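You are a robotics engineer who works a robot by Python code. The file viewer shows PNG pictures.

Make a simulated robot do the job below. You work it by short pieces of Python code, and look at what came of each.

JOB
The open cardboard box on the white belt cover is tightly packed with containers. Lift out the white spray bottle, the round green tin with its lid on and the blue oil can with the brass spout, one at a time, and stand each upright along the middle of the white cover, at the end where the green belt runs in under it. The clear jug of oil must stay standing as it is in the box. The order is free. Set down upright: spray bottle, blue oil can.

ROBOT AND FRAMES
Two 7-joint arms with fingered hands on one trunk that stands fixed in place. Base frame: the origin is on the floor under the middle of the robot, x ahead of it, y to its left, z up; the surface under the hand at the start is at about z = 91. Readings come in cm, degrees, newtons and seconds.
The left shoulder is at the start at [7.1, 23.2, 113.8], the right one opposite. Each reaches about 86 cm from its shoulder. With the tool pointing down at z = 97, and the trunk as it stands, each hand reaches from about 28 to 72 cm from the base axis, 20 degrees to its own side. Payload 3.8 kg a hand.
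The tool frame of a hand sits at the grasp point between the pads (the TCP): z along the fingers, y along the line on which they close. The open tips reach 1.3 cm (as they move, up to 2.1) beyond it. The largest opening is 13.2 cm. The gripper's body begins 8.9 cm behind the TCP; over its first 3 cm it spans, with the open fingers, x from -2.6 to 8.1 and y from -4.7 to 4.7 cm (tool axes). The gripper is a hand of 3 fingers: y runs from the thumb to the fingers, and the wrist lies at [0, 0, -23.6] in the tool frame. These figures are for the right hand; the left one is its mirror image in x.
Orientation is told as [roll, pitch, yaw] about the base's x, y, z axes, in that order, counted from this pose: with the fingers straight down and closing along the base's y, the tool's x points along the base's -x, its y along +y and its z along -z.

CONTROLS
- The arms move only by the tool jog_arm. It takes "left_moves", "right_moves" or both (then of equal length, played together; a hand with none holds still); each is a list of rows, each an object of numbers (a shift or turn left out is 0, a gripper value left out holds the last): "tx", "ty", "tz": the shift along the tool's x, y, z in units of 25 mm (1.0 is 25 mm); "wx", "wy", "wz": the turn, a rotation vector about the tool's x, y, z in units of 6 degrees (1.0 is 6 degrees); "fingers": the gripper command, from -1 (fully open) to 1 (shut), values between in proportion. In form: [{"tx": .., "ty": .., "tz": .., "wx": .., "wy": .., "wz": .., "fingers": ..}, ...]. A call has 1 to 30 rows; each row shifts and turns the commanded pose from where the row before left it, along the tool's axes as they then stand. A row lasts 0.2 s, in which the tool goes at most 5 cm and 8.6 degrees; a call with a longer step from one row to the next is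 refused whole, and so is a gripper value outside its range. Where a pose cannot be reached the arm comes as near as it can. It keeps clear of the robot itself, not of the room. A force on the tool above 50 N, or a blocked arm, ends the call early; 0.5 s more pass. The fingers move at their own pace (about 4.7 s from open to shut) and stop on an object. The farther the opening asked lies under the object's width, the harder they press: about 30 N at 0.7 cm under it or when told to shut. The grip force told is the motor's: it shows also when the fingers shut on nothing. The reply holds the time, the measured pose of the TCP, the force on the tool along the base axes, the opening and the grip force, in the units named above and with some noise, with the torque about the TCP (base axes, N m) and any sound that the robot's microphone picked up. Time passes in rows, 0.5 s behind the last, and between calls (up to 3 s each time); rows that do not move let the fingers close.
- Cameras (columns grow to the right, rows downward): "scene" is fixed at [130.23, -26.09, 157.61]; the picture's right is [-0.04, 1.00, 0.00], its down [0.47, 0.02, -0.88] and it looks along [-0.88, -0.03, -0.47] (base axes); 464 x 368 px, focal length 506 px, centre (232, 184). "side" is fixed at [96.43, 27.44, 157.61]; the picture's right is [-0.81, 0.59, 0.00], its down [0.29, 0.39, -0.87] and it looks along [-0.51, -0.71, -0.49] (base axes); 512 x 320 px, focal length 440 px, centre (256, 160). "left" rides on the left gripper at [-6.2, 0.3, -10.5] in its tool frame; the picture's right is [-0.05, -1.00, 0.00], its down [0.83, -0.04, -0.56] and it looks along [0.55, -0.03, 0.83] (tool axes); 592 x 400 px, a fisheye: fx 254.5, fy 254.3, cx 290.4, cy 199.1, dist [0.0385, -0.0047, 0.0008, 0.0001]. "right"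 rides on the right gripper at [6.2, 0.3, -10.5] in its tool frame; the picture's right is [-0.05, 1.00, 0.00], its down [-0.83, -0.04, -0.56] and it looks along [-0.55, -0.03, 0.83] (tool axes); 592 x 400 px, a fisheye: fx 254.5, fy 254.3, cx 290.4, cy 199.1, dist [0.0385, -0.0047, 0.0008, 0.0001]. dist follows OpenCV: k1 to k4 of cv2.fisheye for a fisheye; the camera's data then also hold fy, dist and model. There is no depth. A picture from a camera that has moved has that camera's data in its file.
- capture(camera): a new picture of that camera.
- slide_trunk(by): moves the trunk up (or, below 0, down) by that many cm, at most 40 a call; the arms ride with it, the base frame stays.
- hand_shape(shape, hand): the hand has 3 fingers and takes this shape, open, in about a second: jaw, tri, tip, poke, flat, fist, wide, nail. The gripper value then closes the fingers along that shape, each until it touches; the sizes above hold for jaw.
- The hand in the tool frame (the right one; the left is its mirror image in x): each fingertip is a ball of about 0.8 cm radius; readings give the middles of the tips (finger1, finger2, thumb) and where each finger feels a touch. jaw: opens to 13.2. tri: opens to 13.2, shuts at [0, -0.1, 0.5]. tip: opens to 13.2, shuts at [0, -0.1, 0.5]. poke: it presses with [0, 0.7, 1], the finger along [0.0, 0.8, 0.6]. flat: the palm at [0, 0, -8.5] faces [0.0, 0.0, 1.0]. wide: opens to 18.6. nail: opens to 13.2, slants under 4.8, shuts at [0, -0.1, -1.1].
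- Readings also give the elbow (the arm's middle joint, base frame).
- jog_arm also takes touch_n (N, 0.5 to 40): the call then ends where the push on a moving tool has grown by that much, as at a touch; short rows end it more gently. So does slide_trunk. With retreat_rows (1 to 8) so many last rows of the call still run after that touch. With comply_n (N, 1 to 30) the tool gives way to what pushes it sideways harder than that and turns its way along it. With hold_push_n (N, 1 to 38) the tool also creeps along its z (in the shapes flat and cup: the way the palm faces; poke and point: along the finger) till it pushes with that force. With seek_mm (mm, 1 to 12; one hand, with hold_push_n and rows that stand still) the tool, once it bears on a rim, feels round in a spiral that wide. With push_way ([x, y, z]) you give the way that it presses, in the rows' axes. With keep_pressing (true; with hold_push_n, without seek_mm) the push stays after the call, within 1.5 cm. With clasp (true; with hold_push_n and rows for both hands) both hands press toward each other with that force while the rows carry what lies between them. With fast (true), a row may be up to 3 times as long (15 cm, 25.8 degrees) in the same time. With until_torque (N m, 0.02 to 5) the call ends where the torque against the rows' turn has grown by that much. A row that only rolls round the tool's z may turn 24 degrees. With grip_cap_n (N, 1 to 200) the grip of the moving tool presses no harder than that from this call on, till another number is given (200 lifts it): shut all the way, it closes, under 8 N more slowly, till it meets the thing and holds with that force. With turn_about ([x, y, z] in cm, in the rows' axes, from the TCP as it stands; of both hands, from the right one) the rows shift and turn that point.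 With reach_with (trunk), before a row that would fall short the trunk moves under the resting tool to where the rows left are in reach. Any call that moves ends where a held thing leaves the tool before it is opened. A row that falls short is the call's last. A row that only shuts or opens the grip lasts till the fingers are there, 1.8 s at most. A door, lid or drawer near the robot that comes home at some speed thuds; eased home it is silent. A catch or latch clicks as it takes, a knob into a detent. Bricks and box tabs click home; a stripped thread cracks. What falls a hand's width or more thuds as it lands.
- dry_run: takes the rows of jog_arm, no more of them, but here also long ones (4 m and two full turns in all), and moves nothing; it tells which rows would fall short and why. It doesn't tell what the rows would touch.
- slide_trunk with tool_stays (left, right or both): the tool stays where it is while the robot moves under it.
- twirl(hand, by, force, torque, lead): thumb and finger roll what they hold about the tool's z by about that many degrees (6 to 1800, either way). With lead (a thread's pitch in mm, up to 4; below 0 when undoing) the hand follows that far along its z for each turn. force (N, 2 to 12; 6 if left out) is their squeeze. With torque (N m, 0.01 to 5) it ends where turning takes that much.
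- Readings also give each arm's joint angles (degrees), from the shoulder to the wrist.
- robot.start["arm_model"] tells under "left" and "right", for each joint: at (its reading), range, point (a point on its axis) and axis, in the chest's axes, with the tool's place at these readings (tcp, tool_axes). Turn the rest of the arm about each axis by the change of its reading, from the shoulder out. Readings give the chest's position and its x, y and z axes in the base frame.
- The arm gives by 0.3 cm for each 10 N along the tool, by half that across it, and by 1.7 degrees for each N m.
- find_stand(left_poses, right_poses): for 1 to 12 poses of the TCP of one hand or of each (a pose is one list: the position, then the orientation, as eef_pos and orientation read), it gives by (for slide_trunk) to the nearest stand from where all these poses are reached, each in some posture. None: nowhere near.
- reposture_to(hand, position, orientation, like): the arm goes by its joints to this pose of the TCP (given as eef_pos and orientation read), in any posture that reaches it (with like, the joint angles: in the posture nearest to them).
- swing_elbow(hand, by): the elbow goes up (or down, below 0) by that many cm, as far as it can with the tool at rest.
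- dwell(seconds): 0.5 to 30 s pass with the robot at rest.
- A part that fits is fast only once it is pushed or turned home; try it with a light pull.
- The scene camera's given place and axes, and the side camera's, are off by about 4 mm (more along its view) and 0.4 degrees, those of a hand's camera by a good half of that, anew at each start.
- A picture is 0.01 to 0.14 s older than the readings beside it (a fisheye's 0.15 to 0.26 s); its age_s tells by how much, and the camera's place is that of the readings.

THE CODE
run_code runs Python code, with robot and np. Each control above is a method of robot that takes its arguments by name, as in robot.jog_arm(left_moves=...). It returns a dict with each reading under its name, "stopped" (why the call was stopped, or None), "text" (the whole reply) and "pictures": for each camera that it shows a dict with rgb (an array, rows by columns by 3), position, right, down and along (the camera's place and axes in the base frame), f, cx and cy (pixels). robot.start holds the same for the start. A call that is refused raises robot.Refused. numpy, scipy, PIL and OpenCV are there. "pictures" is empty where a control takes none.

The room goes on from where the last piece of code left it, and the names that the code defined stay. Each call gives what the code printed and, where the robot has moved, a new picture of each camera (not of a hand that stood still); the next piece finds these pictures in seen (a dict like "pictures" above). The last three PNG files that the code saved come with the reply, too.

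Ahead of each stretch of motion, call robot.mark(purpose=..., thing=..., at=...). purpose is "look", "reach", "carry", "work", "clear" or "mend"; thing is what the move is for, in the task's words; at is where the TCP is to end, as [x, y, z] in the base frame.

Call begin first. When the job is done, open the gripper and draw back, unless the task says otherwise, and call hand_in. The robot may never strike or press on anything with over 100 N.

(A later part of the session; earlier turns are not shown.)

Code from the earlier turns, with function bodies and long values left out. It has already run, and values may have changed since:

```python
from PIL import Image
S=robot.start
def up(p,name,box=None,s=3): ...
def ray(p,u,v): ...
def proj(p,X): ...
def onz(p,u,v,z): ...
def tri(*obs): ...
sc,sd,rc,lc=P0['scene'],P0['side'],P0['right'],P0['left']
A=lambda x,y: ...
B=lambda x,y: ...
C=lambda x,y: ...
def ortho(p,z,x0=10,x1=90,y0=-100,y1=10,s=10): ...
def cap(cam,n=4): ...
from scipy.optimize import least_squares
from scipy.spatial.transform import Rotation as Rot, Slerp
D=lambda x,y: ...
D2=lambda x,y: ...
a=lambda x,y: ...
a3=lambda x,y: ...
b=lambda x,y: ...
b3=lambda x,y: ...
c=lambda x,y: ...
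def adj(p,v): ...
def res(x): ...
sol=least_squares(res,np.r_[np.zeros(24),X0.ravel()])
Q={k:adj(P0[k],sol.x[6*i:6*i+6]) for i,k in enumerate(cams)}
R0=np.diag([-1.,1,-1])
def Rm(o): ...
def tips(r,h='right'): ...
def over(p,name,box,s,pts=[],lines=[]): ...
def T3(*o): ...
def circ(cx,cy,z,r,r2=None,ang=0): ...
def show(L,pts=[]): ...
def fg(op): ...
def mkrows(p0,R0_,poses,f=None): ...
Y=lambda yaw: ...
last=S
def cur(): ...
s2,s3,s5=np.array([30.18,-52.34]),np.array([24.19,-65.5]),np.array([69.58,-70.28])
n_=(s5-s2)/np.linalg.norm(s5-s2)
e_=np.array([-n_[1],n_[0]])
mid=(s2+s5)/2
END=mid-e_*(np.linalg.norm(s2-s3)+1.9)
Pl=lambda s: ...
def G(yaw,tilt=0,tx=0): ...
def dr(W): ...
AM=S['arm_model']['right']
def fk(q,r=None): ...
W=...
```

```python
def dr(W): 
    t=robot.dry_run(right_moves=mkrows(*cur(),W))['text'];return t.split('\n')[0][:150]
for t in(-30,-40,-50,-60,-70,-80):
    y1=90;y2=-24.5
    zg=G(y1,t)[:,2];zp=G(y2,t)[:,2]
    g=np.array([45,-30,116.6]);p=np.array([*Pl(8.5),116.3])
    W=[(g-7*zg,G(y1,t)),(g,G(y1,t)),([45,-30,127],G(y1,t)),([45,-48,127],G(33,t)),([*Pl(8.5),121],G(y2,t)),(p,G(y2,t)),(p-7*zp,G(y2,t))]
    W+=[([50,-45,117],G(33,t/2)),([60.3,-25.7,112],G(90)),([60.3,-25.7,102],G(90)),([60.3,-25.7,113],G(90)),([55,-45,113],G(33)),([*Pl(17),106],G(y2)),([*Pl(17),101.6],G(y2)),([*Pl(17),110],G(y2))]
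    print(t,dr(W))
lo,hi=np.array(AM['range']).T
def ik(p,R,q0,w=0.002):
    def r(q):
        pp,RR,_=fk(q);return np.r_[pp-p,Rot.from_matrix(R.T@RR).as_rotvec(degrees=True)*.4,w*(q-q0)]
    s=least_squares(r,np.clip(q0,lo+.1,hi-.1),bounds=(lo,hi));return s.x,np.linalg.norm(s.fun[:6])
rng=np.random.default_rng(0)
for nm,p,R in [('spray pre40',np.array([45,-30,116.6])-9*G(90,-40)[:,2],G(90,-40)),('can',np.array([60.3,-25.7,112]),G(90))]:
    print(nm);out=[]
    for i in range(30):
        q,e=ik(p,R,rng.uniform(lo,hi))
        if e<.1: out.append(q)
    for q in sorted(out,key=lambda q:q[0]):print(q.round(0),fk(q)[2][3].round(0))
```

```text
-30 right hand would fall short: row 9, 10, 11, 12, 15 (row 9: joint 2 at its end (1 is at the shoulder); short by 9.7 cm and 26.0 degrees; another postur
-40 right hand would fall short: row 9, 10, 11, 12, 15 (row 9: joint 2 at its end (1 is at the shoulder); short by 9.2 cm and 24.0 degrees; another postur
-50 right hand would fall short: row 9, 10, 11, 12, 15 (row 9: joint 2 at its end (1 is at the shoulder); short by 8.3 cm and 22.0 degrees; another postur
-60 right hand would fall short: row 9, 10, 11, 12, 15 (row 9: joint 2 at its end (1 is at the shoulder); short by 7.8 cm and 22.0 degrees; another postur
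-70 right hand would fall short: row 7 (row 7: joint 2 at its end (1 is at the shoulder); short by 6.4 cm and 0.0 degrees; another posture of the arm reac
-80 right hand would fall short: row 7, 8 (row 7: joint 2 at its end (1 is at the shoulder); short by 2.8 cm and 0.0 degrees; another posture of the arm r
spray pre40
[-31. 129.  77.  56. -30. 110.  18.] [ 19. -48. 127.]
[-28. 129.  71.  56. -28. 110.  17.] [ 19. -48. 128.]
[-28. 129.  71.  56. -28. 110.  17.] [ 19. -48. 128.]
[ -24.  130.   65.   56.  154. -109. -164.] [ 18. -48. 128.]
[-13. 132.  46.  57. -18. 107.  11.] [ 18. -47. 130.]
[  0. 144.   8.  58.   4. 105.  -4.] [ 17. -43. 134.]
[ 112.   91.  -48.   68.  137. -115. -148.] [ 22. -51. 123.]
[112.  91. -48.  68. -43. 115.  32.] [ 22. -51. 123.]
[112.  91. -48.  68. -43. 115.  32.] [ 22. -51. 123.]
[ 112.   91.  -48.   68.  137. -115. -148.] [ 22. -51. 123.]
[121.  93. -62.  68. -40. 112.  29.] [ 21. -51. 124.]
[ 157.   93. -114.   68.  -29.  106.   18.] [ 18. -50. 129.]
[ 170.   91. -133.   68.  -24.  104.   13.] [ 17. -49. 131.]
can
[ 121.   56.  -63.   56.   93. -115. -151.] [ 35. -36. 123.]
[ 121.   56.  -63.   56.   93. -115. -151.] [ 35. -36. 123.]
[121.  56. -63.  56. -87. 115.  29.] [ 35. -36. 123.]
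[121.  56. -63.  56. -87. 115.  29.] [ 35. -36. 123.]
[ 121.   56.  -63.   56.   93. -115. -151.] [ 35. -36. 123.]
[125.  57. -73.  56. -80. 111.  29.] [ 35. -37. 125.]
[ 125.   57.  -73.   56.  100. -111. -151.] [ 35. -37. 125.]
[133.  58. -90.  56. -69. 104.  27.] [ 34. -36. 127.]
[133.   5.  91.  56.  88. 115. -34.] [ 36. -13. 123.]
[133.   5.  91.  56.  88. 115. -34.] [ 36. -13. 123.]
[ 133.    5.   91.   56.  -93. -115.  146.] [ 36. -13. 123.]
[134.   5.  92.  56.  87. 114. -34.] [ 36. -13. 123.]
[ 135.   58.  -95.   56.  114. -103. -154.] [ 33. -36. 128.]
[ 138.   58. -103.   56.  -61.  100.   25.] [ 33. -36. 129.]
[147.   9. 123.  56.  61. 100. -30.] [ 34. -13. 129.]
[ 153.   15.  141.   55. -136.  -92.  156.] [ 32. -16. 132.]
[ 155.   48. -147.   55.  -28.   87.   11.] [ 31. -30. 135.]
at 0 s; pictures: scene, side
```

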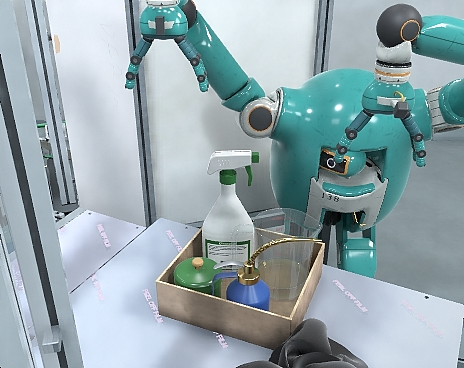

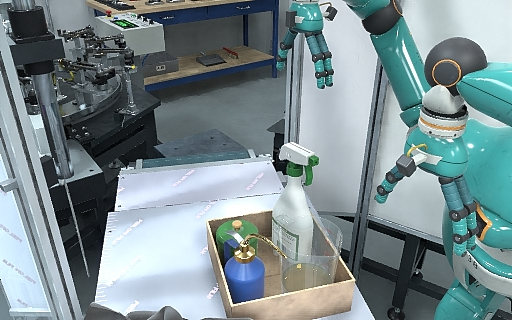

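```python
q0=np.array(S['right_joint angles'])
for t,back in((-35,10),(-45,10)):
  R=G(90,t);p=np.array([45,-30,116.6])-back*R[:,2]
  for seed in([100,90,-30,68,-45,113,32],[130,93,-75,68,-37,110,26]):
    q1,e=ik(p,R,np.array(seed,float));print(t,p.round(1),q1.round(0),e)
    for s in np.linspace(0,1,9):
        pp,RR,pts=fk(q0+(q1-q0)*s)
        tp=pp+np.array([[0,7.4,.5],[0,-7.5,.4]])@RR.T
        print('  ',pp.round(1),RR[:,2].round(2),tp.round(0).tolist(),pts[3].round(0))
```

```text
-35 [ 45.  -35.7 124.8] [131.  91. -71.  66. -43. 115.  29.] 0.00526764519990813
   [ 32.9 -42.7 127.6] [ 0.  0. -1.] [[33.0, -35.0, 127.0], [33.0, -50.0, 127.0]] [  7. -44. 137.]
   [ 31.8 -46.2 126.9] [ 0.09  0.15 -0.99] [[31.0, -39.0, 127.0], [33.0, -54.0, 126.0]] [  5. -47. 134.]
   [ 31.9 -48.5 125.3] [ 0.14  0.28 -0.95] [[30.0, -41.0, 127.0], [34.0, -55.0, 123.0]] [  5. -50. 130.]
   [ 33.2 -49.5 123.4] [ 0.17  0.41 -0.9 ] [[30.0, -43.0, 125.0], [36.0, -56.0, 121.0]] [  6. -52. 127.]
   [ 35.4 -48.9 121.8] [ 0.16  0.51 -0.85] [[31.0, -43.0, 124.0], [40.0, -54.0, 119.0]] [  8. -54. 125.]
   [ 38.2 -46.9 121. ] [ 0.13  0.58 -0.8 ] [[33.0, -42.0, 123.0], [44.0, -51.0, 119.0]] [ 12. -54. 123.]
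   [ 41.  -43.8 121.3] [ 0.08  0.62 -0.78] [[34.0, -41.0, 123.0], [48.0, -47.0, 119.0]] [ 15. -53. 123.]
   [ 43.4 -40.  122.6] [ 0.03  0.61 -0.79] [[36.0, -38.0, 123.0], [51.0, -41.0, 121.0]] [ 18. -52. 124.]
   [ 45.  -35.7 124.8] [ 0.    0.57 -0.82] [[38.0, -35.0, 124.0], [52.0, -36.0, 124.0]] [ 21. -50. 126.]
-35 [ 45.  -35.7 124.8] [134.  91. -75.  66. -42. 114.  28.] 0.0001371790701292765
   [ 32.9 -42.7 127.6] [ 0.  0. -1.] [[33.0, -35.0, 127.0], [33.0, -50.0, 127.0]] [  7. -44. 137.]
   [ 31.8 -46.3 126.9] [ 0.09  0.15 -0.99] [[31.0, -39.0, 127.0], [33.0, -54.0, 125.0]] [  5. -47. 134.]
   [ 31.9 -48.7 125.2] [ 0.14  0.29 -0.95] [[30.0, -42.0, 127.0], [34.0, -56.0, 123.0]] [  5. -50. 130.]
   [ 33.2 -49.6 123.3] [ 0.17  0.42 -0.89] [[30.0, -43.0, 125.0], [36.0, -56.0, 121.0]] [  6. -52. 127.]
   [ 35.5 -48.9 121.7] [ 0.16  0.52 -0.84] [[31.0, -43.0, 124.0], [40.0, -54.0, 119.0]] [  8. -54. 124.]
   [ 38.3 -46.9 120.9] [ 0.13  0.59 -0.8 ] [[33.0, -42.0, 123.0], [44.0, -51.0, 118.0]] [ 12. -54. 123.]
   [ 41.1 -43.8 121.1] [ 0.08  0.62 -0.78] [[35.0, -41.0, 122.0], [48.0, -47.0, 119.0]] [ 15. -53. 123.]
   [ 43.5 -39.9 122.5] [ 0.03  0.62 -0.79] [[36.0, -38.0, 123.0], [51.0, -41.0, 121.0]] [ 18. -52. 124.]
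   [ 45.  -35.7 124.8] [-0.    0.57 -0.82] [[38.0, -35.0, 124.0], [53.0, -36.0, 124.0]] [ 21. -50. 126.]
-45 [ 45.  -37.1 123.7] [109.  92. -47.  64. -40. 115.  29.] 0.0023496203198041807
   [ 32.9 -42.7 127.6] [ 0.  0. -1.] [[33.0, -35.0, 127.0], [33.0, -50.0, 127.0]] [  7. -44. 137.]
   [ 32.3 -45.4 127.1] [ 0.08  0.14 -0.99] [[31.0, -38.0, 128.0], [33.0, -53.0, 126.0]] [  6. -47. 134.]
   [ 32.6 -47.3 125.9] [ 0.13  0.28 -0.95] [[31.0, -40.0, 127.0], [35.0, -54.0, 124.0]] [  6. -50. 131.]
   [ 33.7 -48.2 124.5] [ 0.17  0.4  -0.9 ] [[30.0, -42.0, 126.0], [37.0, -54.0, 122.0]] [  7. -52. 128.]
   [ 35.5 -48.  123.2] [ 0.17  0.51 -0.84] [[31.0, -42.0, 125.0], [40.0, -53.0, 121.0]] [  8. -53. 125.]
   [ 37.9 -46.7 122.3] [ 0.15  0.6  -0.79] [[32.0, -42.0, 124.0], [44.0, -51.0, 120.0]] [ 11. -54. 123.]
   [ 40.4 -44.4 122. ] [ 0.11  0.66 -0.74] [[34.0, -41.0, 123.0], [47.0, -47.0, 120.0]] [ 14. -54. 122.]
   [ 42.9 -41.1 122.5] [ 0.06  0.7  -0.72] [[36.0, -39.0, 123.0], [50.0, -42.0, 121.0]] [ 18. -53. 122.]
   [ 45.  -37.1 123.7] [ 0.    0.71 -0.71] [[38.0, -37.0, 123.0], [52.0, -37.0, 123.0]] [ 21. -51. 122.]
-45 [ 45.  -37.1 123.7] [128.  95. -75.  65. -33. 111.  23.] 8.90150987167902e-05
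   [ 32.9 -42.7 127.6] [ 0.  0. -1.] [[33.0, -35.0, 127.0], [33.0, -50.0, 127.0]] [  7. -44. 137.]
   [ 32.  -46.  126.9] [ 0.08  0.16 -0.98] [[31.0, -39.0, 128.0], [33.0, -53.0, 125.0]] [  5. -47. 134.]
   [ 32.  -48.2 125.4] [ 0.15  0.31 -0.94] [[30.0, -41.0, 127.0], [34.0, -55.0, 123.0]] [  5. -50. 131.]
   [ 33.2 -49.2 123.6] [ 0.18  0.44 -0.88] [[30.0, -43.0, 126.0], [37.0, -55.0, 121.0]] [  6. -52. 128.]
   [ 35.3 -48.8 122. ] [ 0.18  0.56 -0.81] [[31.0, -43.0, 124.0], [40.0, -54.0, 119.0]] [  7. -53. 125.]
   [ 37.9 -47.2 121.1] [ 0.15  0.64 -0.75] [[32.0, -43.0, 123.0], [44.0, -51.0, 118.0]] [ 10. -54. 123.]
   [ 40.6 -44.5 121. ] [ 0.1   0.69 -0.71] [[34.0, -41.0, 122.0], [47.0, -47.0, 119.0]] [ 14. -54. 123.]
   [ 43.1 -41.  121.9] [ 0.05  0.72 -0.7 ] [[36.0, -39.0, 123.0], [50.0, -42.0, 121.0]] [ 17. -53. 123.]
   [ 45.  -37.1 123.7] [-0.    0.71 -0.71] [[38.0, -37.0, 123.0], [53.0, -37.0, 123.0]] [ 20. -51. 125.]
at 0 s; pictures: none, as the robot has not moved
```

```python
def vx(o1,o2):
    p1,d1=ray(Q[o1[0]],*o1[1:]);p2,d2=ray(Q[o2[0]],*o2[1:])
    t=np.linalg.solve(np.c_[d1[:2],-d2[:2]],(p2-p1)[:2]);return (p1+t[0]*d1).round(0),(p2+t[1]*d2).round(0)
for s_ in(a3(180,400),a3(437,500),a3(970,100)):
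    print([vx(s_,o) for o in(b3(880,250),b3(1115,400))])
up(lc,'a.png',(330,160,592,400),4);up(rc,'b.png',None,2)
Image.fromarray(np.hstack([ortho(Q['side'],z,-60,40,-110,10,5) for z in (70,85)]+[ortho(Q['left'],z,-60,40,-110,10,5) for z in (70,)])).save('c.png')
```

```text
[(array([  5., -77., 104.]), array([  5., -77., 109.])), (array([ -88., -116.,   65.]), array([ -88., -116.,   50.]))]
[(array([ 30., -49., 107.]), array([ 30., -49., 122.])), (array([-16., -60.,  84.]), array([-16., -60.,  92.]))]
[(array([ 59., -16., 143.]), array([ 59., -16., 138.])), (array([ 43., -14., 139.]), array([ 43., -14., 127.]))]
at 0 s; pictures: a.png, b.png, c.png
```

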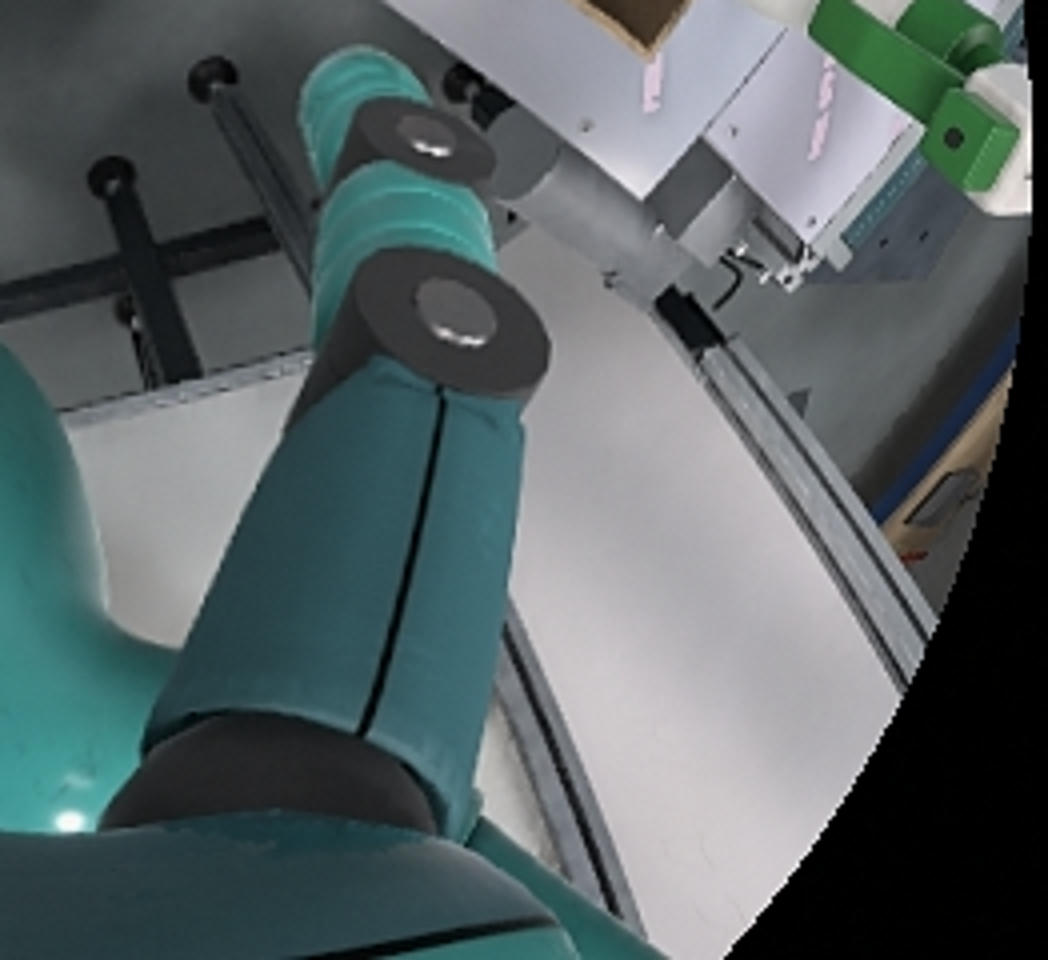

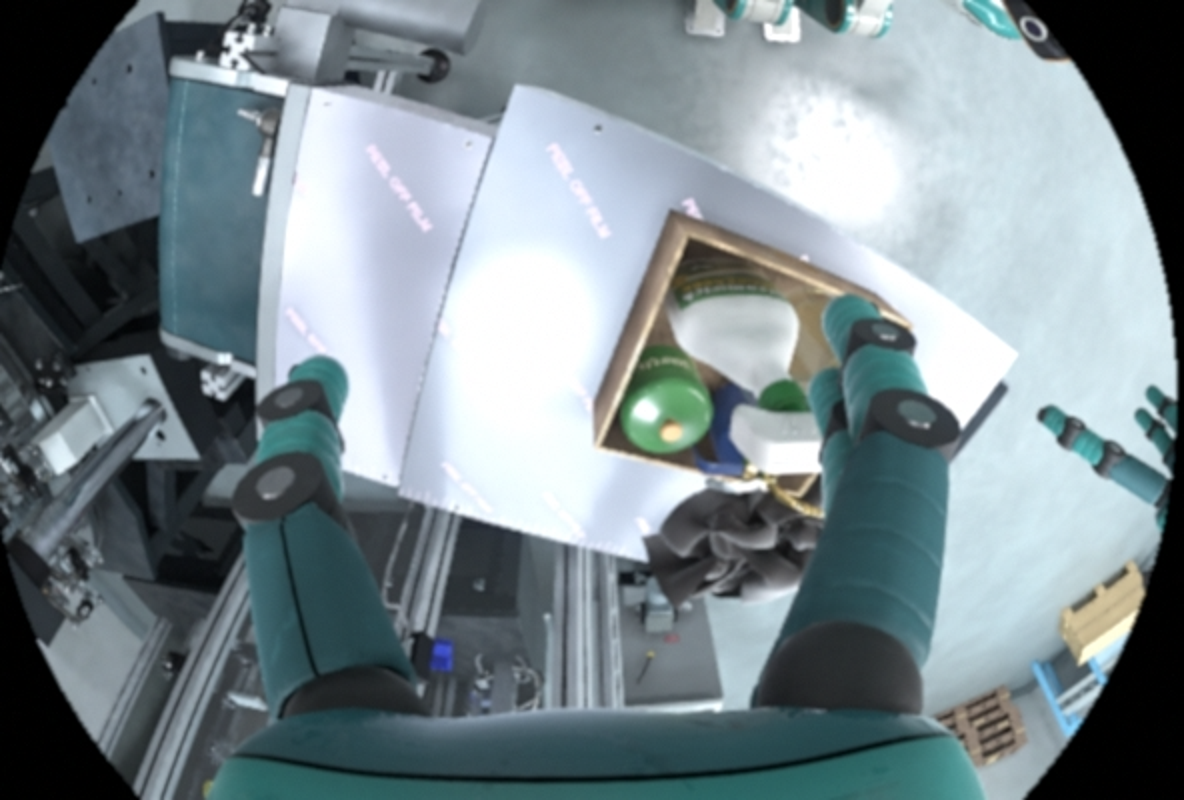

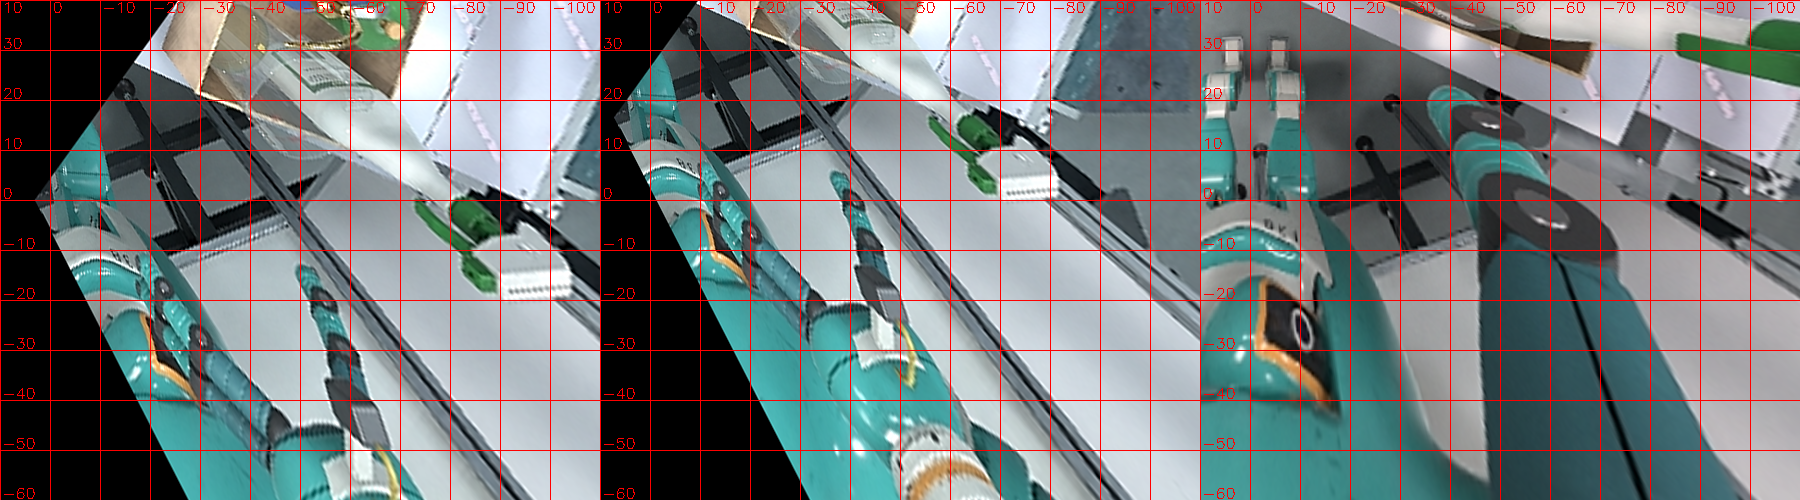

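```python
def ori(R): return Rot.from_matrix(R@R0.T).as_euler('xyz',degrees=True)
for t in(-35,-40):
    y1=90;y2=-24.5
    zg=G(y1,t)[:,2];zp=G(y2,t)[:,2]
    g=np.array([45,-30,116.6]);p=np.array([*Pl(8.5),116.3])
    W=[(g-9*zg,G(y1,t)),(g,G(y1,t)),([45,-30,127],G(y1,t)),([45,-48,127],G(33,t)),([*Pl(8.5),121],G(y2,t)),(p,G(y2,t)),(p-7*zp,G(y2,t))]
    W+=[([50,-45,117],G(33,t/2)),([60.3,-25.7,112],G(90)),([60.3,-25.7,102],G(90)),([60.3,-25.7,113],G(90)),([55,-45,113],G(33)),([*Pl(17),106],G(y2)),([*Pl(17),101.6],G(y2)),([*Pl(17),110],G(y2))]
    q=np.array([140,92,-88,66,-37,110,26.])
    for pp,R in W:
        q,e=ik(np.array(pp),R,q);print(np.round(pp,1),q.round(0),round(e,2),fk(q)[2][3].round(0))
print(ori(G(90,-40)))
```

```text
[ 45.  -35.2 124. ] [141.  93. -87.  69. -38. 110.  26.] 0.0 [ 20. -50. 127.]
[ 45.  -30.  116.6] [136.  97. -90.  89. -37.  94.  29.] 0.0 [ 18. -51. 125.]
[ 45 -30 127] [145.  88. -87.  71. -36. 108.  34.] 0.0 [ 21. -48. 129.]
[ 45 -48 127] [150. 107. -84.  75. -64. 104.  68.] 0.0 [ 13. -53. 125.]
[ 46.6 -68.5 121. ] [143. 111. -89.  67. -94.  91.  98.] 0.0 [ 11. -54. 123.]
[ 46.6 -68.5 116.3] [141. 116. -94.  75. -92.  83. 101.] 0.0 [  9. -55. 122.]
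[ 43.  -66.8 122. ] [146. 116. -85.  76. -96.  96. 101.] 0.0 [  9. -55. 122.]
[ 50 -45 117] [137.  98. -87.  78. -68. 100.  71.] 0.0 [ 18. -52. 125.]
[ 60.3 -25.7 112. ] [132.  58. -88.  56. -70. 105.  27.] 0.0 [ 34. -36. 127.]
[ 60.3 -25.7 102. ] [123.  62. -89.  69. -72.  93.  33.] 0.0 [ 34. -39. 123.]
[ 60.3 -25.7 113. ] [132.  57. -88.  54. -70. 106.  27.] 0.0 [ 34. -36. 127.]
[ 55 -45 113] [133.  79. -93.  57. -73. 108.  64.] 0.0 [ 27. -46. 127.]
[ 50.1 -60.7 106. ] [124.  89. -99.  48. -74. 101.  98.] 0.0 [ 23. -50. 123.]
[ 50.1 -60.7 101.6] [ 120.   92. -100.   54.  -72.   94.  101.] 0.0 [ 22. -51. 122.]
[ 50.1 -60.7 110. ] [ 129.   86. -100.   40.  -76.  106.   95.] 0.0 [ 24. -48. 125.]
[ 45.  -35.8 123.5] [139.  95. -88.  69. -34. 109.  24.] 0.0 [ 19. -51. 126.]
[ 45.  -30.  116.6] [134.  99. -90.  89. -33.  92.  26.] 0.0 [ 18. -52. 125.]
[ 45 -30 127] [144.  90. -87.  71. -33. 106.  33.] 0.0 [ 21. -49. 128.]
[ 45 -48 127] [148. 110. -82.  78. -62.  99.  68.] 0.0 [ 11. -54. 124.]
[ 46.6 -68.5 121. ] [140. 115. -86.  74. -94.  85. 101.] 0.0 [  9. -54. 122.]
[ 46.6 -68.5 116.3] [137. 120. -92.  81. -92.  78. 104.] 0.0 [  7. -55. 121.]
[ 42.5 -66.6 121.7] [141. 121. -82.  84. -95.  91. 104.] 0.0 [  6. -55. 121.]
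[ 50 -45 117] [134. 100. -84.  80. -67.  98.  71.] 0.0 [ 17. -52. 125.]
[ 60.3 -25.7 112. ] [131.  58. -86.  56. -71. 106.  28.] 0.0 [ 34. -36. 127.]
[ 60.3 -25.7 102. ] [122.  62. -87.  69. -73.  94.  33.] 0.0 [ 34. -39. 123.]
[ 60.3 -25.7 113. ] [132.  57. -86.  54. -71. 107.  27.] 0.0 [ 34. -36. 127.]
[ 55 -45 113] [132.  79. -92.  57. -74. 109.  64.] 0.0 [ 27. -46. 126.]
[ 50.1 -60.7 106. ] [124.  89. -97.  48. -75. 101.  98.] 0.0 [ 23. -50. 123.]
[ 50.1 -60.7 101.6] [119.  92. -98.  54. -72.  95. 101.] 0.0 [ 22. -51. 122.]
[ 50.1 -60.7 110. ] [129.  86. -98.  40. -77. 106.  95.] 0.0 [ 24. -48. 125.]
[ 6.36110936e-15 -4.00000000e+01  9.00000000e+01]
at 0 s; pictures: none, as the robot has not moved
```

```python
Rs=G(90,-35);g=np.array([45.05,-30,116.6]);pre=g-9*Rs[:,2]
robot.mark(purpose='reach',thing='white spray bottle',at=g.tolist())
last=robot.reposture_to(hand='right',position=pre.tolist(),orientation=ori(Rs).tolist(),like=[141,93,-87,69,-38,110,26])
print(last['text'])
```

```text
t: 4.1
left_eef_pos: [43.96, -1.87, 117.43]
left_orientation: [0.0, 0.0, 0.0]
left_wrist_force: [-0.8, 0.0, -0.5]
left_ft_torque: [-0.03, 0.03, 0.0]
left_opening: 13.2
left_grasp_force: 0.0
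left_shape: jaw
left_fingertips: [[-1.2, 7.35, 0.48], [1.18, 7.33, 0.46], [0.06, -7.58, 0.36]]
left_joint angles: [143.3, 39.4, -76.4, 77.0, -57.9, 104.5, -15.9]
left_elbow: [33.75, 24.78, 132.32]
right_eef_pos: [45.13, -35.0, 124.11]
right_orientation: [-0.1, -35.1, 90.0]
right_wrist_force: [-0.6, -0.2, -1.1]
right_ft_torque: [-0.03, 0.04, 0.01]
right_opening: 13.19
right_grasp_force: 0.0
right_shape: jaw
right_fingertips: [[1.21, 7.36, 0.47], [-1.33, 7.29, 0.54], [-0.02, -7.45, 0.38]]
right_joint angles: [136.9, 92.4, -81.4, 69.0, -39.8, 111.3, 27.0]
right_elbow: [20.31, -49.7, 126.59]
trunk travel left (down, up): [-41.5, 6.7]
chest position: [2.82, -0.1, 111.67]
chest axes: [[0.9291, 0.0, -0.3699], [0.0, 1.0, 0.0001], [0.3699, -0.0001, 0.9291]]
at 4 s; pictures: scene, right, side
```

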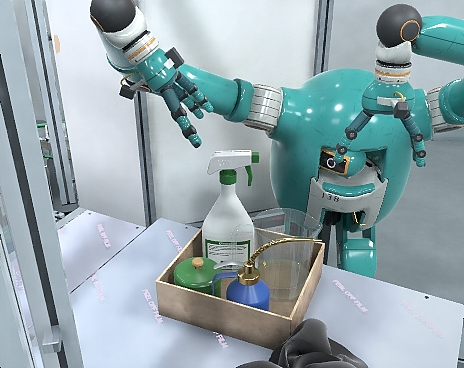

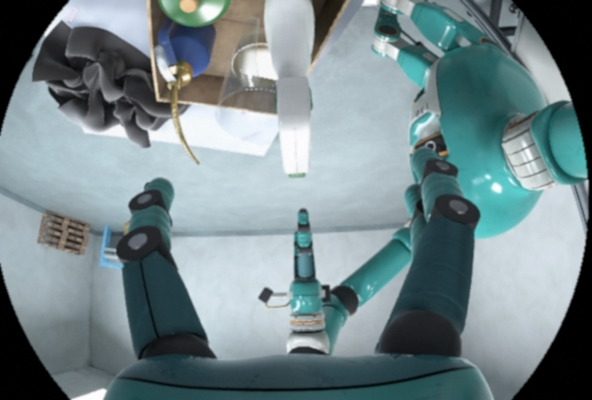

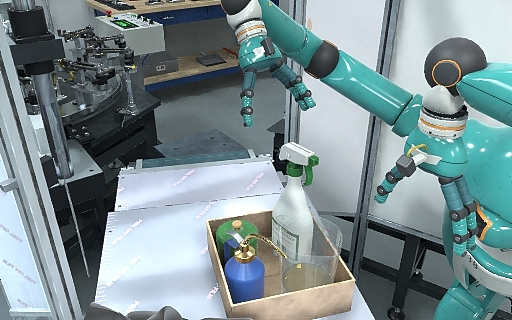

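```python
P1=dict(seen);S1=last
# hand camera correction, kept in the tool frame
vR=sol.x[12:18];Rt0=Rm(S['right_orientation']);camt=Rt0.T@vR[:3];camw=Rt0.T@vR[3:]
def hc(p,r): 
    R=Rm(r['right_orientation']);return adj(p,np.r_[R@camt,R@camw])
def fx(k,p=None):
    q=dict(Q[k]);q['rgb']=(p or seen[k])['rgb'];return q
h1=hc(P1['right'],S1)
hx=45.05
L=[np.array([[hx-1.3,-32.3,118.1],[hx-1.3,-25.6,118.1],[hx+1.3,-25.6,118.1],[hx+1.3,-32.3,118.1],[hx-1.3,-32.3,118.1]]),circ(hx,-29.95,113,1.6),circ(55.83,-35.13,98.3,4.5),circ(55.83,-35.13,100.7,1.05),circ(60.35,-25.7,102,1.9),circ(60.35,-25.7,98.3,3.85),
np.array([[59.08,-42.26,98.7],[67.95,-18.67,98.7],[46.2,-10.47,98.8],[37.43,-34.38,98.7]])]
over(h1,'a.png',(110,0,470,230),4,[[60.35,-13.65,109.22],[44.78,-24.31,117]]+list(tips(S1)),L[:-1]);
```

```text
at 4 s; pictures: a.png
```

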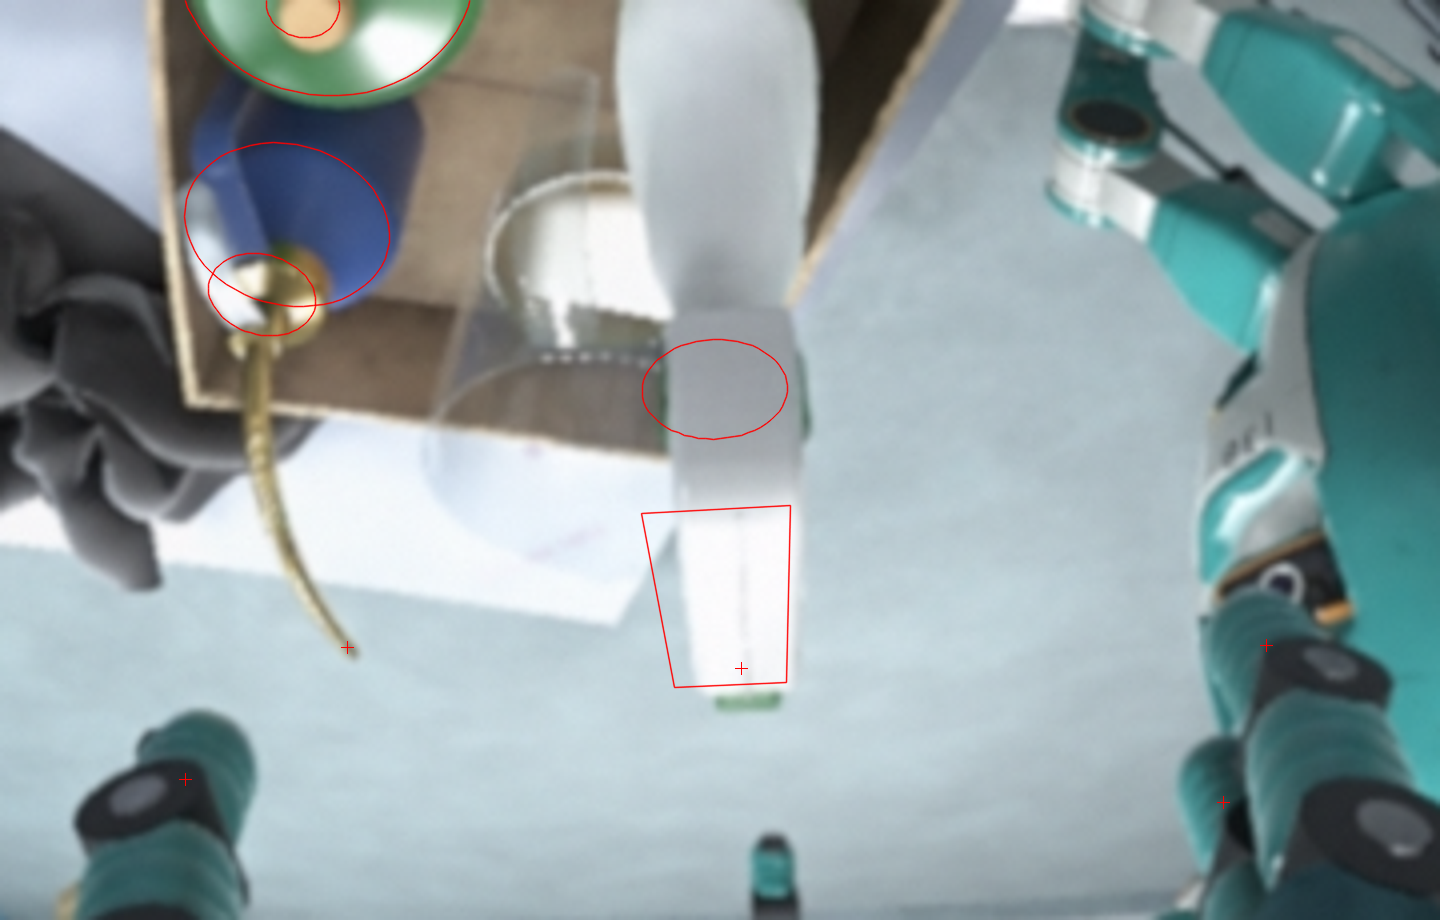

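```python
def ease(n):
    t=np.arange(1,n+1)/n;return (1-np.cos(np.pi*t))/2
def line(p0,R0_,p1,R1,n):
    sl=Slerp([0,1],Rot.from_matrix([R0_,R1]));return [(np.array(p0)+(np.array(p1)-p0)*s,sl(min(s,1)).as_matrix()) for s in ease(n)]
def rep(r):
    print('\n'.join(l for l in r['text'].split('\n') if not l.startswith(('left_','chest axes'))));print('stopped:',r['stopped'])
def go(poses,f=None,start=None,**kw):
    global last,cmd
    p,R=start or cur()
    last=robot.jog_arm(right_moves=mkrows(p,R,poses,f),**kw);cmd=poses[-1];rep(last);return last
g=np.array([44.7,-30.05,116.6])
robot.mark(purpose='reach',thing='white spray bottle',at=g.tolist())
go(line(*cur(),g,Rs,11),fg(5.0));
```

```text
t: 6.8
right_eef_pos: [44.66, -30.26, 116.45]
right_orientation: [0.0, -35.1, 89.8]
right_wrist_force: [-0.2, -0.7, 0.4]
right_ft_torque: [-0.01, 0.0, -0.01]
right_opening: 4.95
right_grasp_force: 0.0
right_shape: jaw
right_fingertips: [[1.26, 3.28, 0.45], [-1.22, 3.32, 0.53], [-0.01, -3.48, 0.39]]
right_joint angles: [128.9, 98.4, -82.0, 90.0, -38.4, 94.5, 29.9]
right_elbow: [18.11, -51.86, 124.56]
right joints allow a turn about the tool's z of: [140.0, -200.0]
trunk travel left (down, up): [-41.5, 6.7]
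chest position: [2.82, -0.09, 111.67]
stopped: None
at 7 s; pictures: scene, right, side
```

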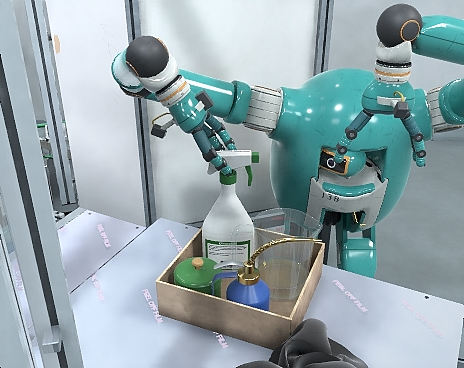

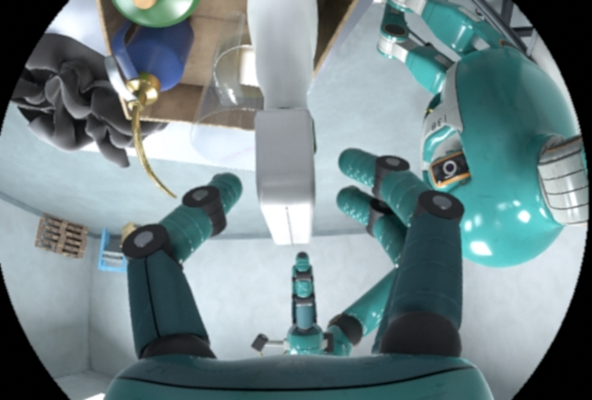

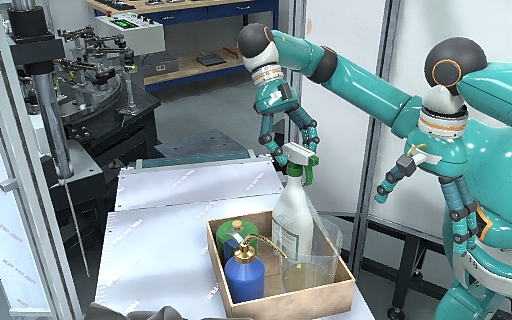

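```python
P2=dict(seen);S2=last
T=list(tips(last))
i1=over(fx('scene'),None,(170,100,280,210),8,T);i2=over(fx('side'),None,(240,90,350,200),8,T)
Image.fromarray(np.hstack([i1,i2])).save('a.png')
h2=hc(P2['right'],S2)
hx=44.7
L=[np.array([[hx-1.2,-32.3,118.1],[hx-1.2,-25.6,118.1],[hx+1.2,-25.6,118.1],[hx+1.2,-32.3,118.1],[hx-1.2,-32.3,118.1]]),circ(hx,-29.95,113,1.6)]
over(h2,'b.png',(100,60,490,330),4,T,L)
# knuckles in the tool frame (plane x = const)
def toolpt(p,r,u,v,x):
    o,d=ray(p,u,v);R=Rm(r['right_orientation']);o=R.T@(o-r['right_eef_pos']);d=R.T@d;return (o+d*(x-o[0])/d[0]).round(2)
print('closed5',toolpt(h2,S2,145,239,1.2),toolpt(h2,S2,201,194,1.1),toolpt(h2,S2,441,202,2.4),toolpt(h2,S2,392,163,2.3))
print('open',toolpt(h1,S1,138,241,1.2),toolpt(h1,S1,145,199,1.1),toolpt(h1,S1,457,207,2.4),toolpt(h1,S1,442,166,2.3))
```

```text
closed5 [ 1.2  -4.95 -4.81] [ 1.1  -3.66 -1.84] [ 2.4   4.79 -5.02] [ 2.3   4.18 -2.14]
open [ 1.2  -5.32 -4.79] [ 1.1  -6.61 -1.79] [ 2.4   5.41 -5.17] [ 2.3   6.52 -2.21]
at 7 s; pictures: a.png, b.png
```

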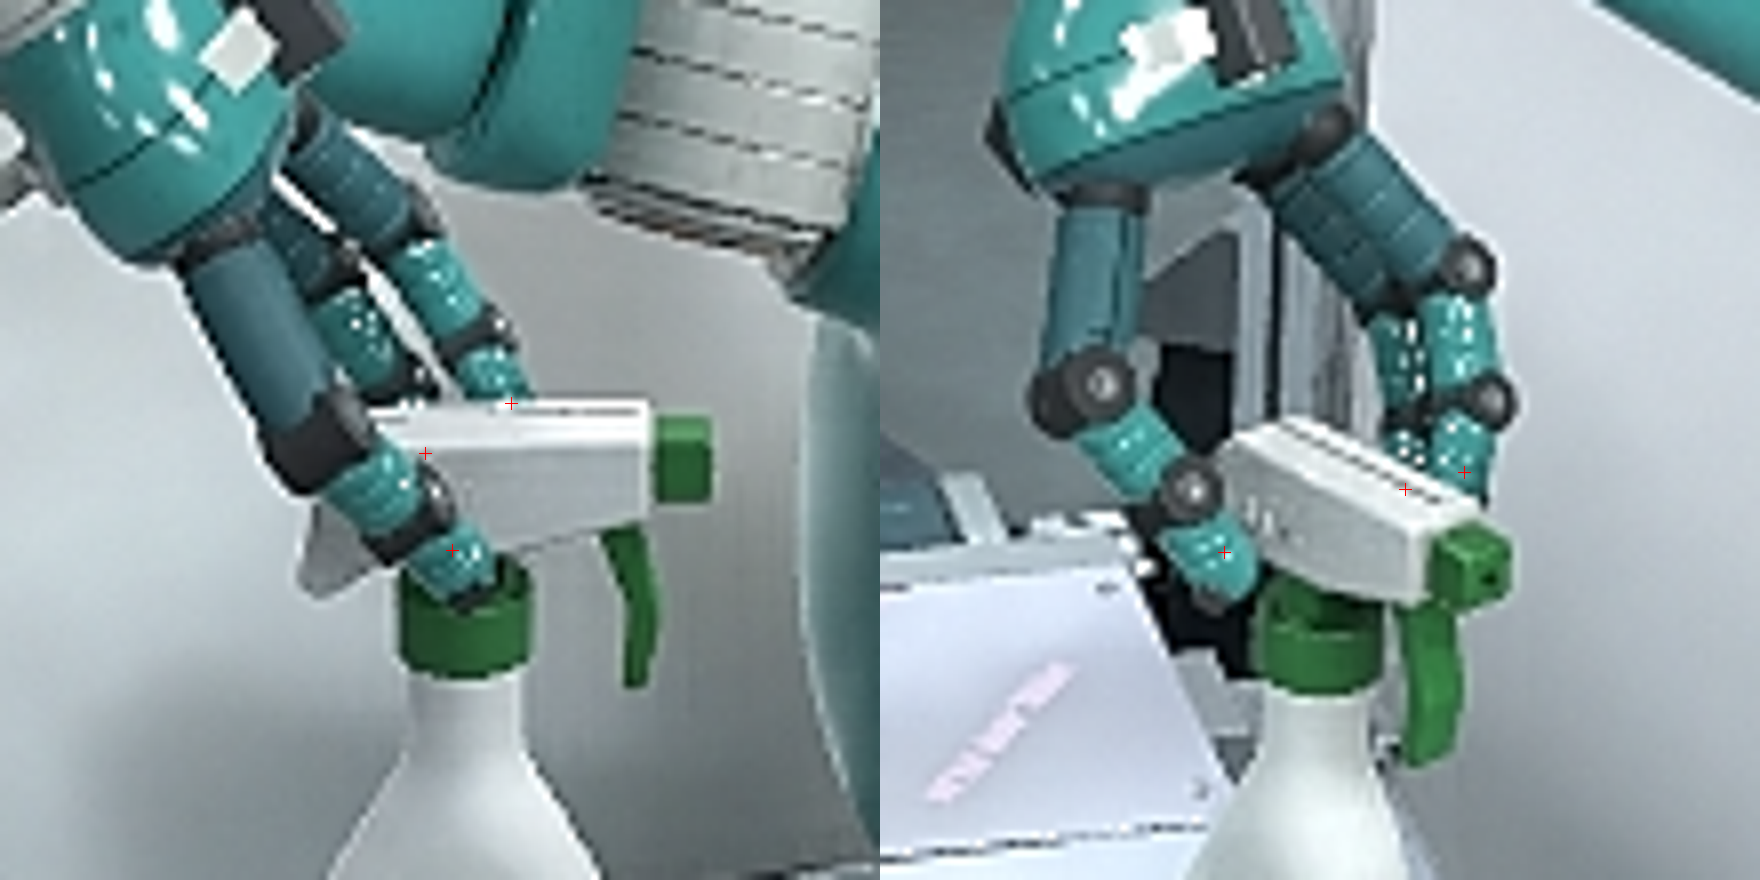

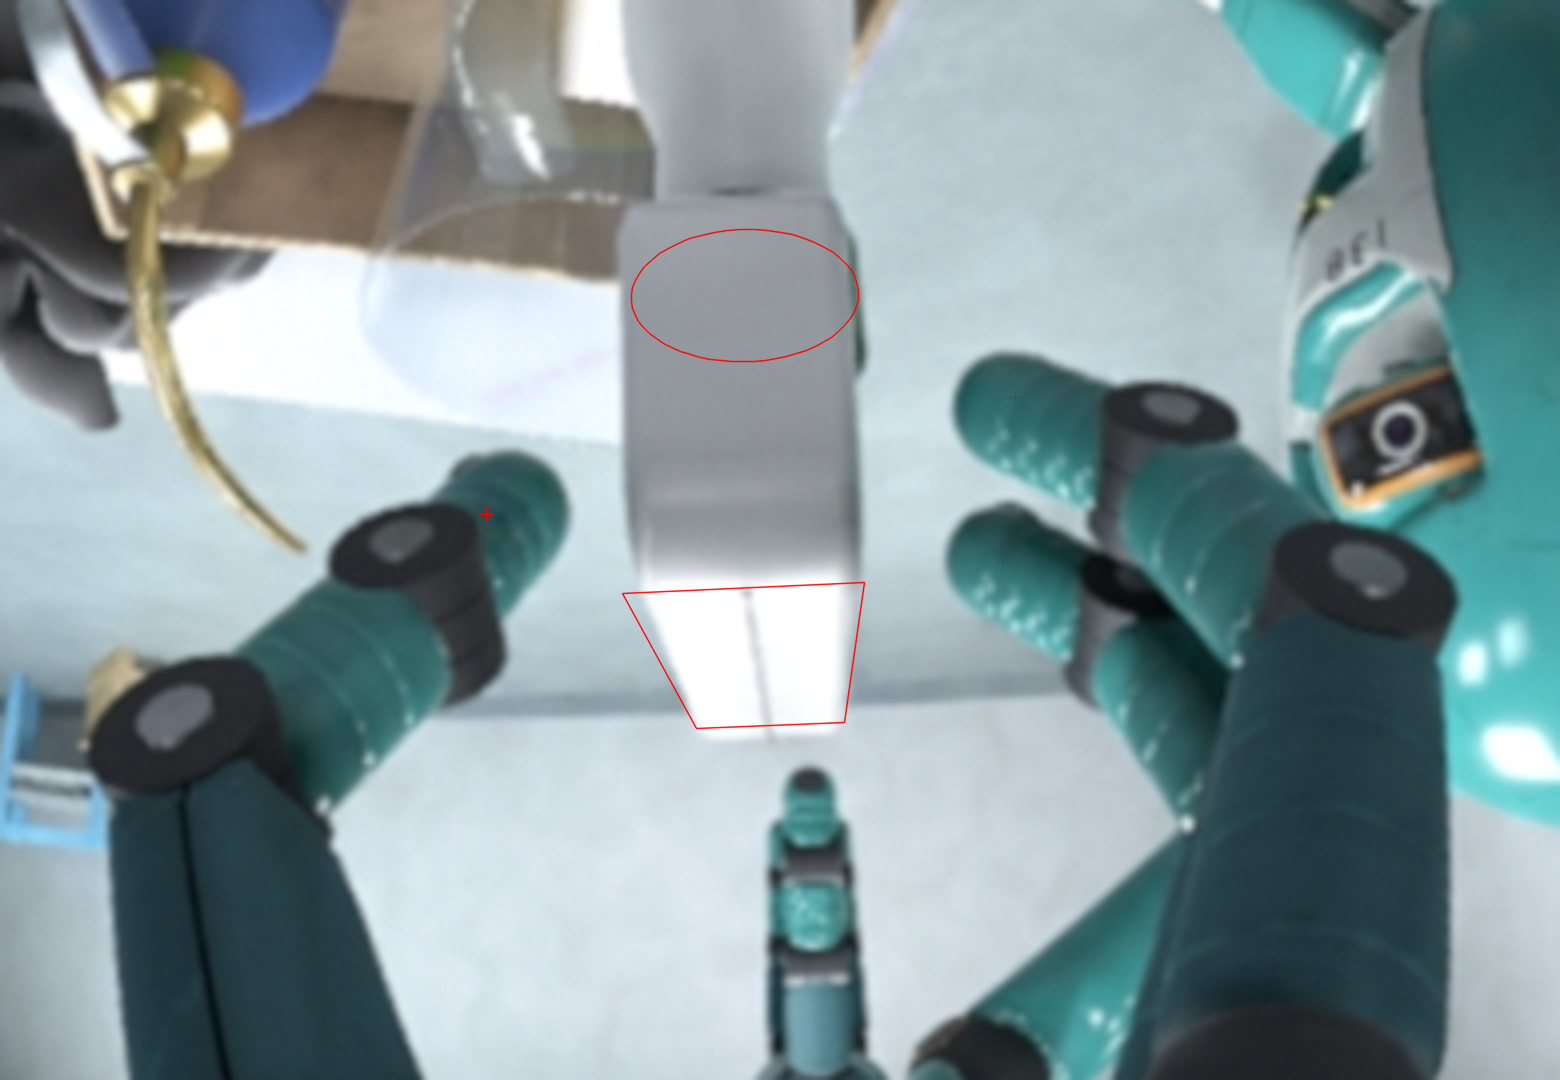

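```python
cmd=(np.array([44.62,-30.21,116.46]),Rs)
go([cmd],1.0,start=cmd);
```

```text
t: 8.4
right_eef_pos: [44.69, -30.24, 116.42]
right_orientation: [0.0, -35.1, 89.8]
right_wrist_force: [0.5, 0.2, 0.5]
right_mean force: [0.09, -0.03, 0.15]
right_ft_torque: [0.03, 0.06, 0.02]
right_opening: 1.87
right_grasp_force: 29.4
right_shape: jaw
right_fingertips: [[1.2, 1.83, 0.41], [-1.2, 1.77, 0.53], [-0.01, -1.68, 0.42]]
right_touch: [[1.21, 1.31, 0.5], [-1.18, 1.33, 0.5], [0.02, -1.13, 0.43]]
right_joint angles: [128.9, 98.3, -82.0, 90.0, -38.4, 94.5, 29.9]
right_elbow: [18.11, -51.86, 124.56]
right joints allow a turn about the tool's z of: [140.0, -200.0]
trunk travel left (down, up): [-41.5, 6.7]
chest position: [2.84, -0.09, 111.66]
stopped: None
at 8 s; pictures: scene, right, side
```

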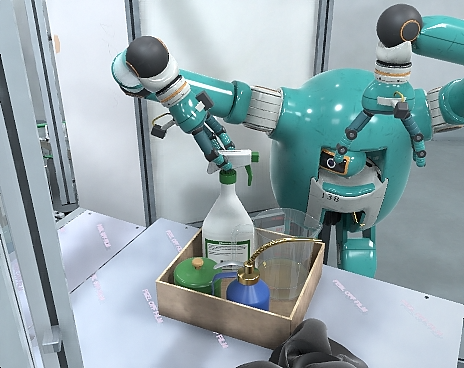

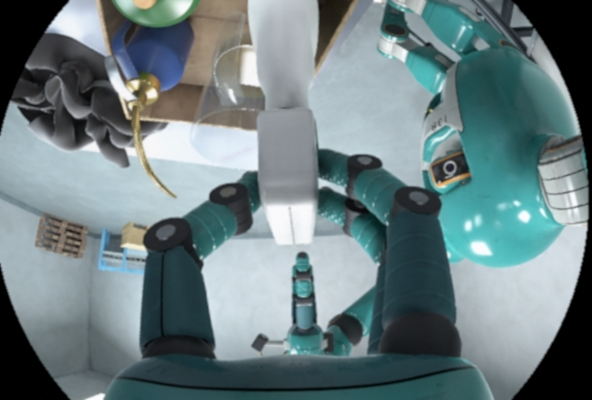

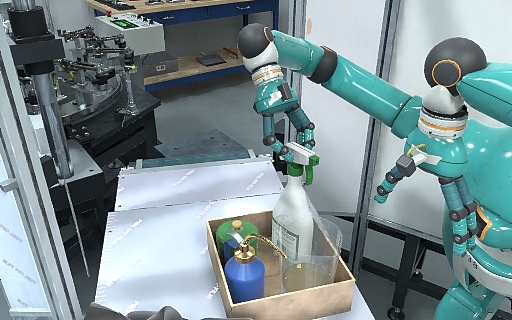

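```python
ps=np.array([*Pl(8.5),116.2])
robot.mark(purpose='carry',thing='white spray bottle',at=ps.tolist())
go(line(*cmd,cmd[0]+[0,0,10.6],Rs,11),start=cmd);
P3=dict(seen);S3=last
```

```text
t: 11.0
right_eef_pos: [44.7, -30.26, 127.2]
right_orientation: [0.0, -35.1, 89.8]
right_wrist_force: [-0.2, -0.7, -7.9]
right_ft_torque: [-0.04, 0.01, 0.03]
right_opening: 1.87
right_grasp_force: 30.0
right_shape: jaw
right_fingertips: [[1.2, 1.83, 0.41], [-1.2, 1.77, 0.53], [-0.01, -1.68, 0.42]]
right_touch: [[1.13, 1.3, 0.5], [-1.19, 1.26, 0.51], [0.02, -1.12, 0.37]]
right_joint angles: [139.9, 88.5, -78.6, 71.4, -38.5, 109.9, 35.9]
right_elbow: [21.42, -48.68, 128.14]
right joints allow a turn about the tool's z of: [140.0, -210.0]
trunk travel left (down, up): [-41.5, 6.7]
chest position: [2.85, -0.12, 111.69]
stopped: None
at 11 s; pictures: scene, right, side
```

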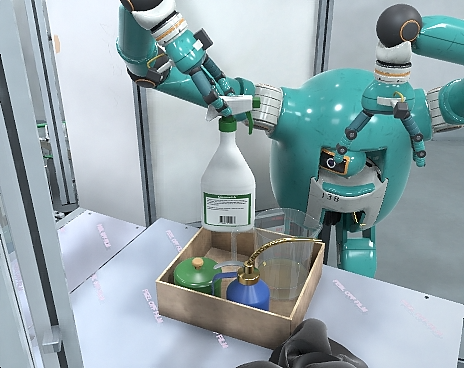

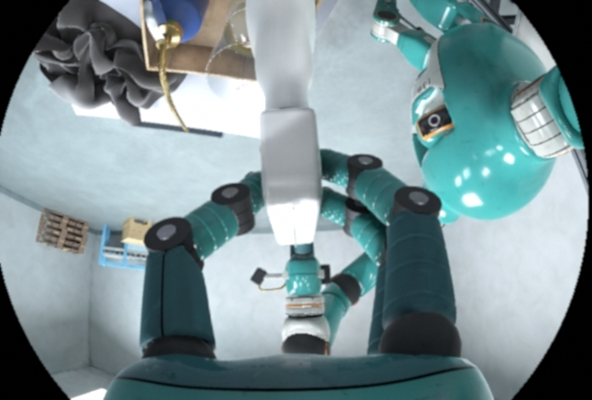

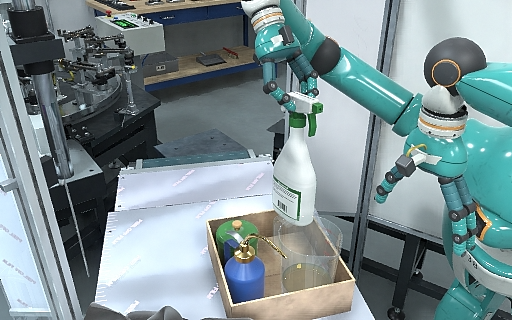

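```python
def sm(x): x=np.clip(x,0,1);return x*x*(3-2*x)
def trap(n,a=.25):
    t=(np.arange(n)+.5)/n;v=sm(t/a)*sm((1-t)/a)+.04;s=np.cumsum(v);return s/s[-1]
ps=np.array([*(Pl(8)-.45*n_),117.2]);p0=cmd[0].copy()
W=[]
for s in trap(26):
    p=p0+(ps-p0)*s;p[2]=p0[2]+(ps[2]-p0[2])*sm((s-.42)/.66)/sm(.58/.66)
    k=np.interp(s,[0,.06,.16,.92,1],[0,0,.06,.96,1])
    W.append((p,G(90-114.5*k,-35)))
rows=mkrows(*cmd,W)
print(max(np.linalg.norm([r['wx'],r['wy'],r['wz']])*6 for r in rows),max(np.linalg.norm([r['tx'],r['ty'],r['tz']])*2.5 for r in rows))
t=robot.dry_run(right_moves=rows)['text'];print(t)
if t.startswith('every'):
    robot.mark(purpose='carry',thing='white spray bottle',at=[float(ps[0]),float(ps[1]),116.0])
    go(W,start=cmd)
```

```text
6.86534698329876 2.278026338417084
every row is in reach
right fingertips at the last pose, as now bent (base frame): [[46.1, -66.8, 116.1], [47.9, -67.6, 117.5], [45.5, -70.4, 116.9]]
t: 17.4
right_eef_pos: [46.12, -68.84, 117.2]
right_orientation: [-0.2, -35.0, -24.3]
right_wrist_force: [-1.5, 0.1, -8.4]
right_ft_torque: [0.04, 0.02, 0.03]
right_opening: 1.88
right_grasp_force: 30.3
right_shape: jaw
right_fingertips: [[1.2, 1.83, 0.41], [-1.2, 1.77, 0.53], [-0.01, -1.68, 0.42]]
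right_touch: [[1.29, 1.23, 0.48], [-1.14, 1.3, 0.5], [-0.04, -1.13, 0.4]]
right_joint angles: [135.1, 115.5, -87.0, 74.0, -91.2, 85.0, 100.1]
right_elbow: [9.06, -54.29, 121.74]
right joints allow a turn about the tool's z of: [70.0, -270.0]
trunk travel left (down, up): [-41.5, 6.7]
chest position: [2.91, -0.04, 111.66]
stopped: None
at 17 s; pictures: scene, right, side
```

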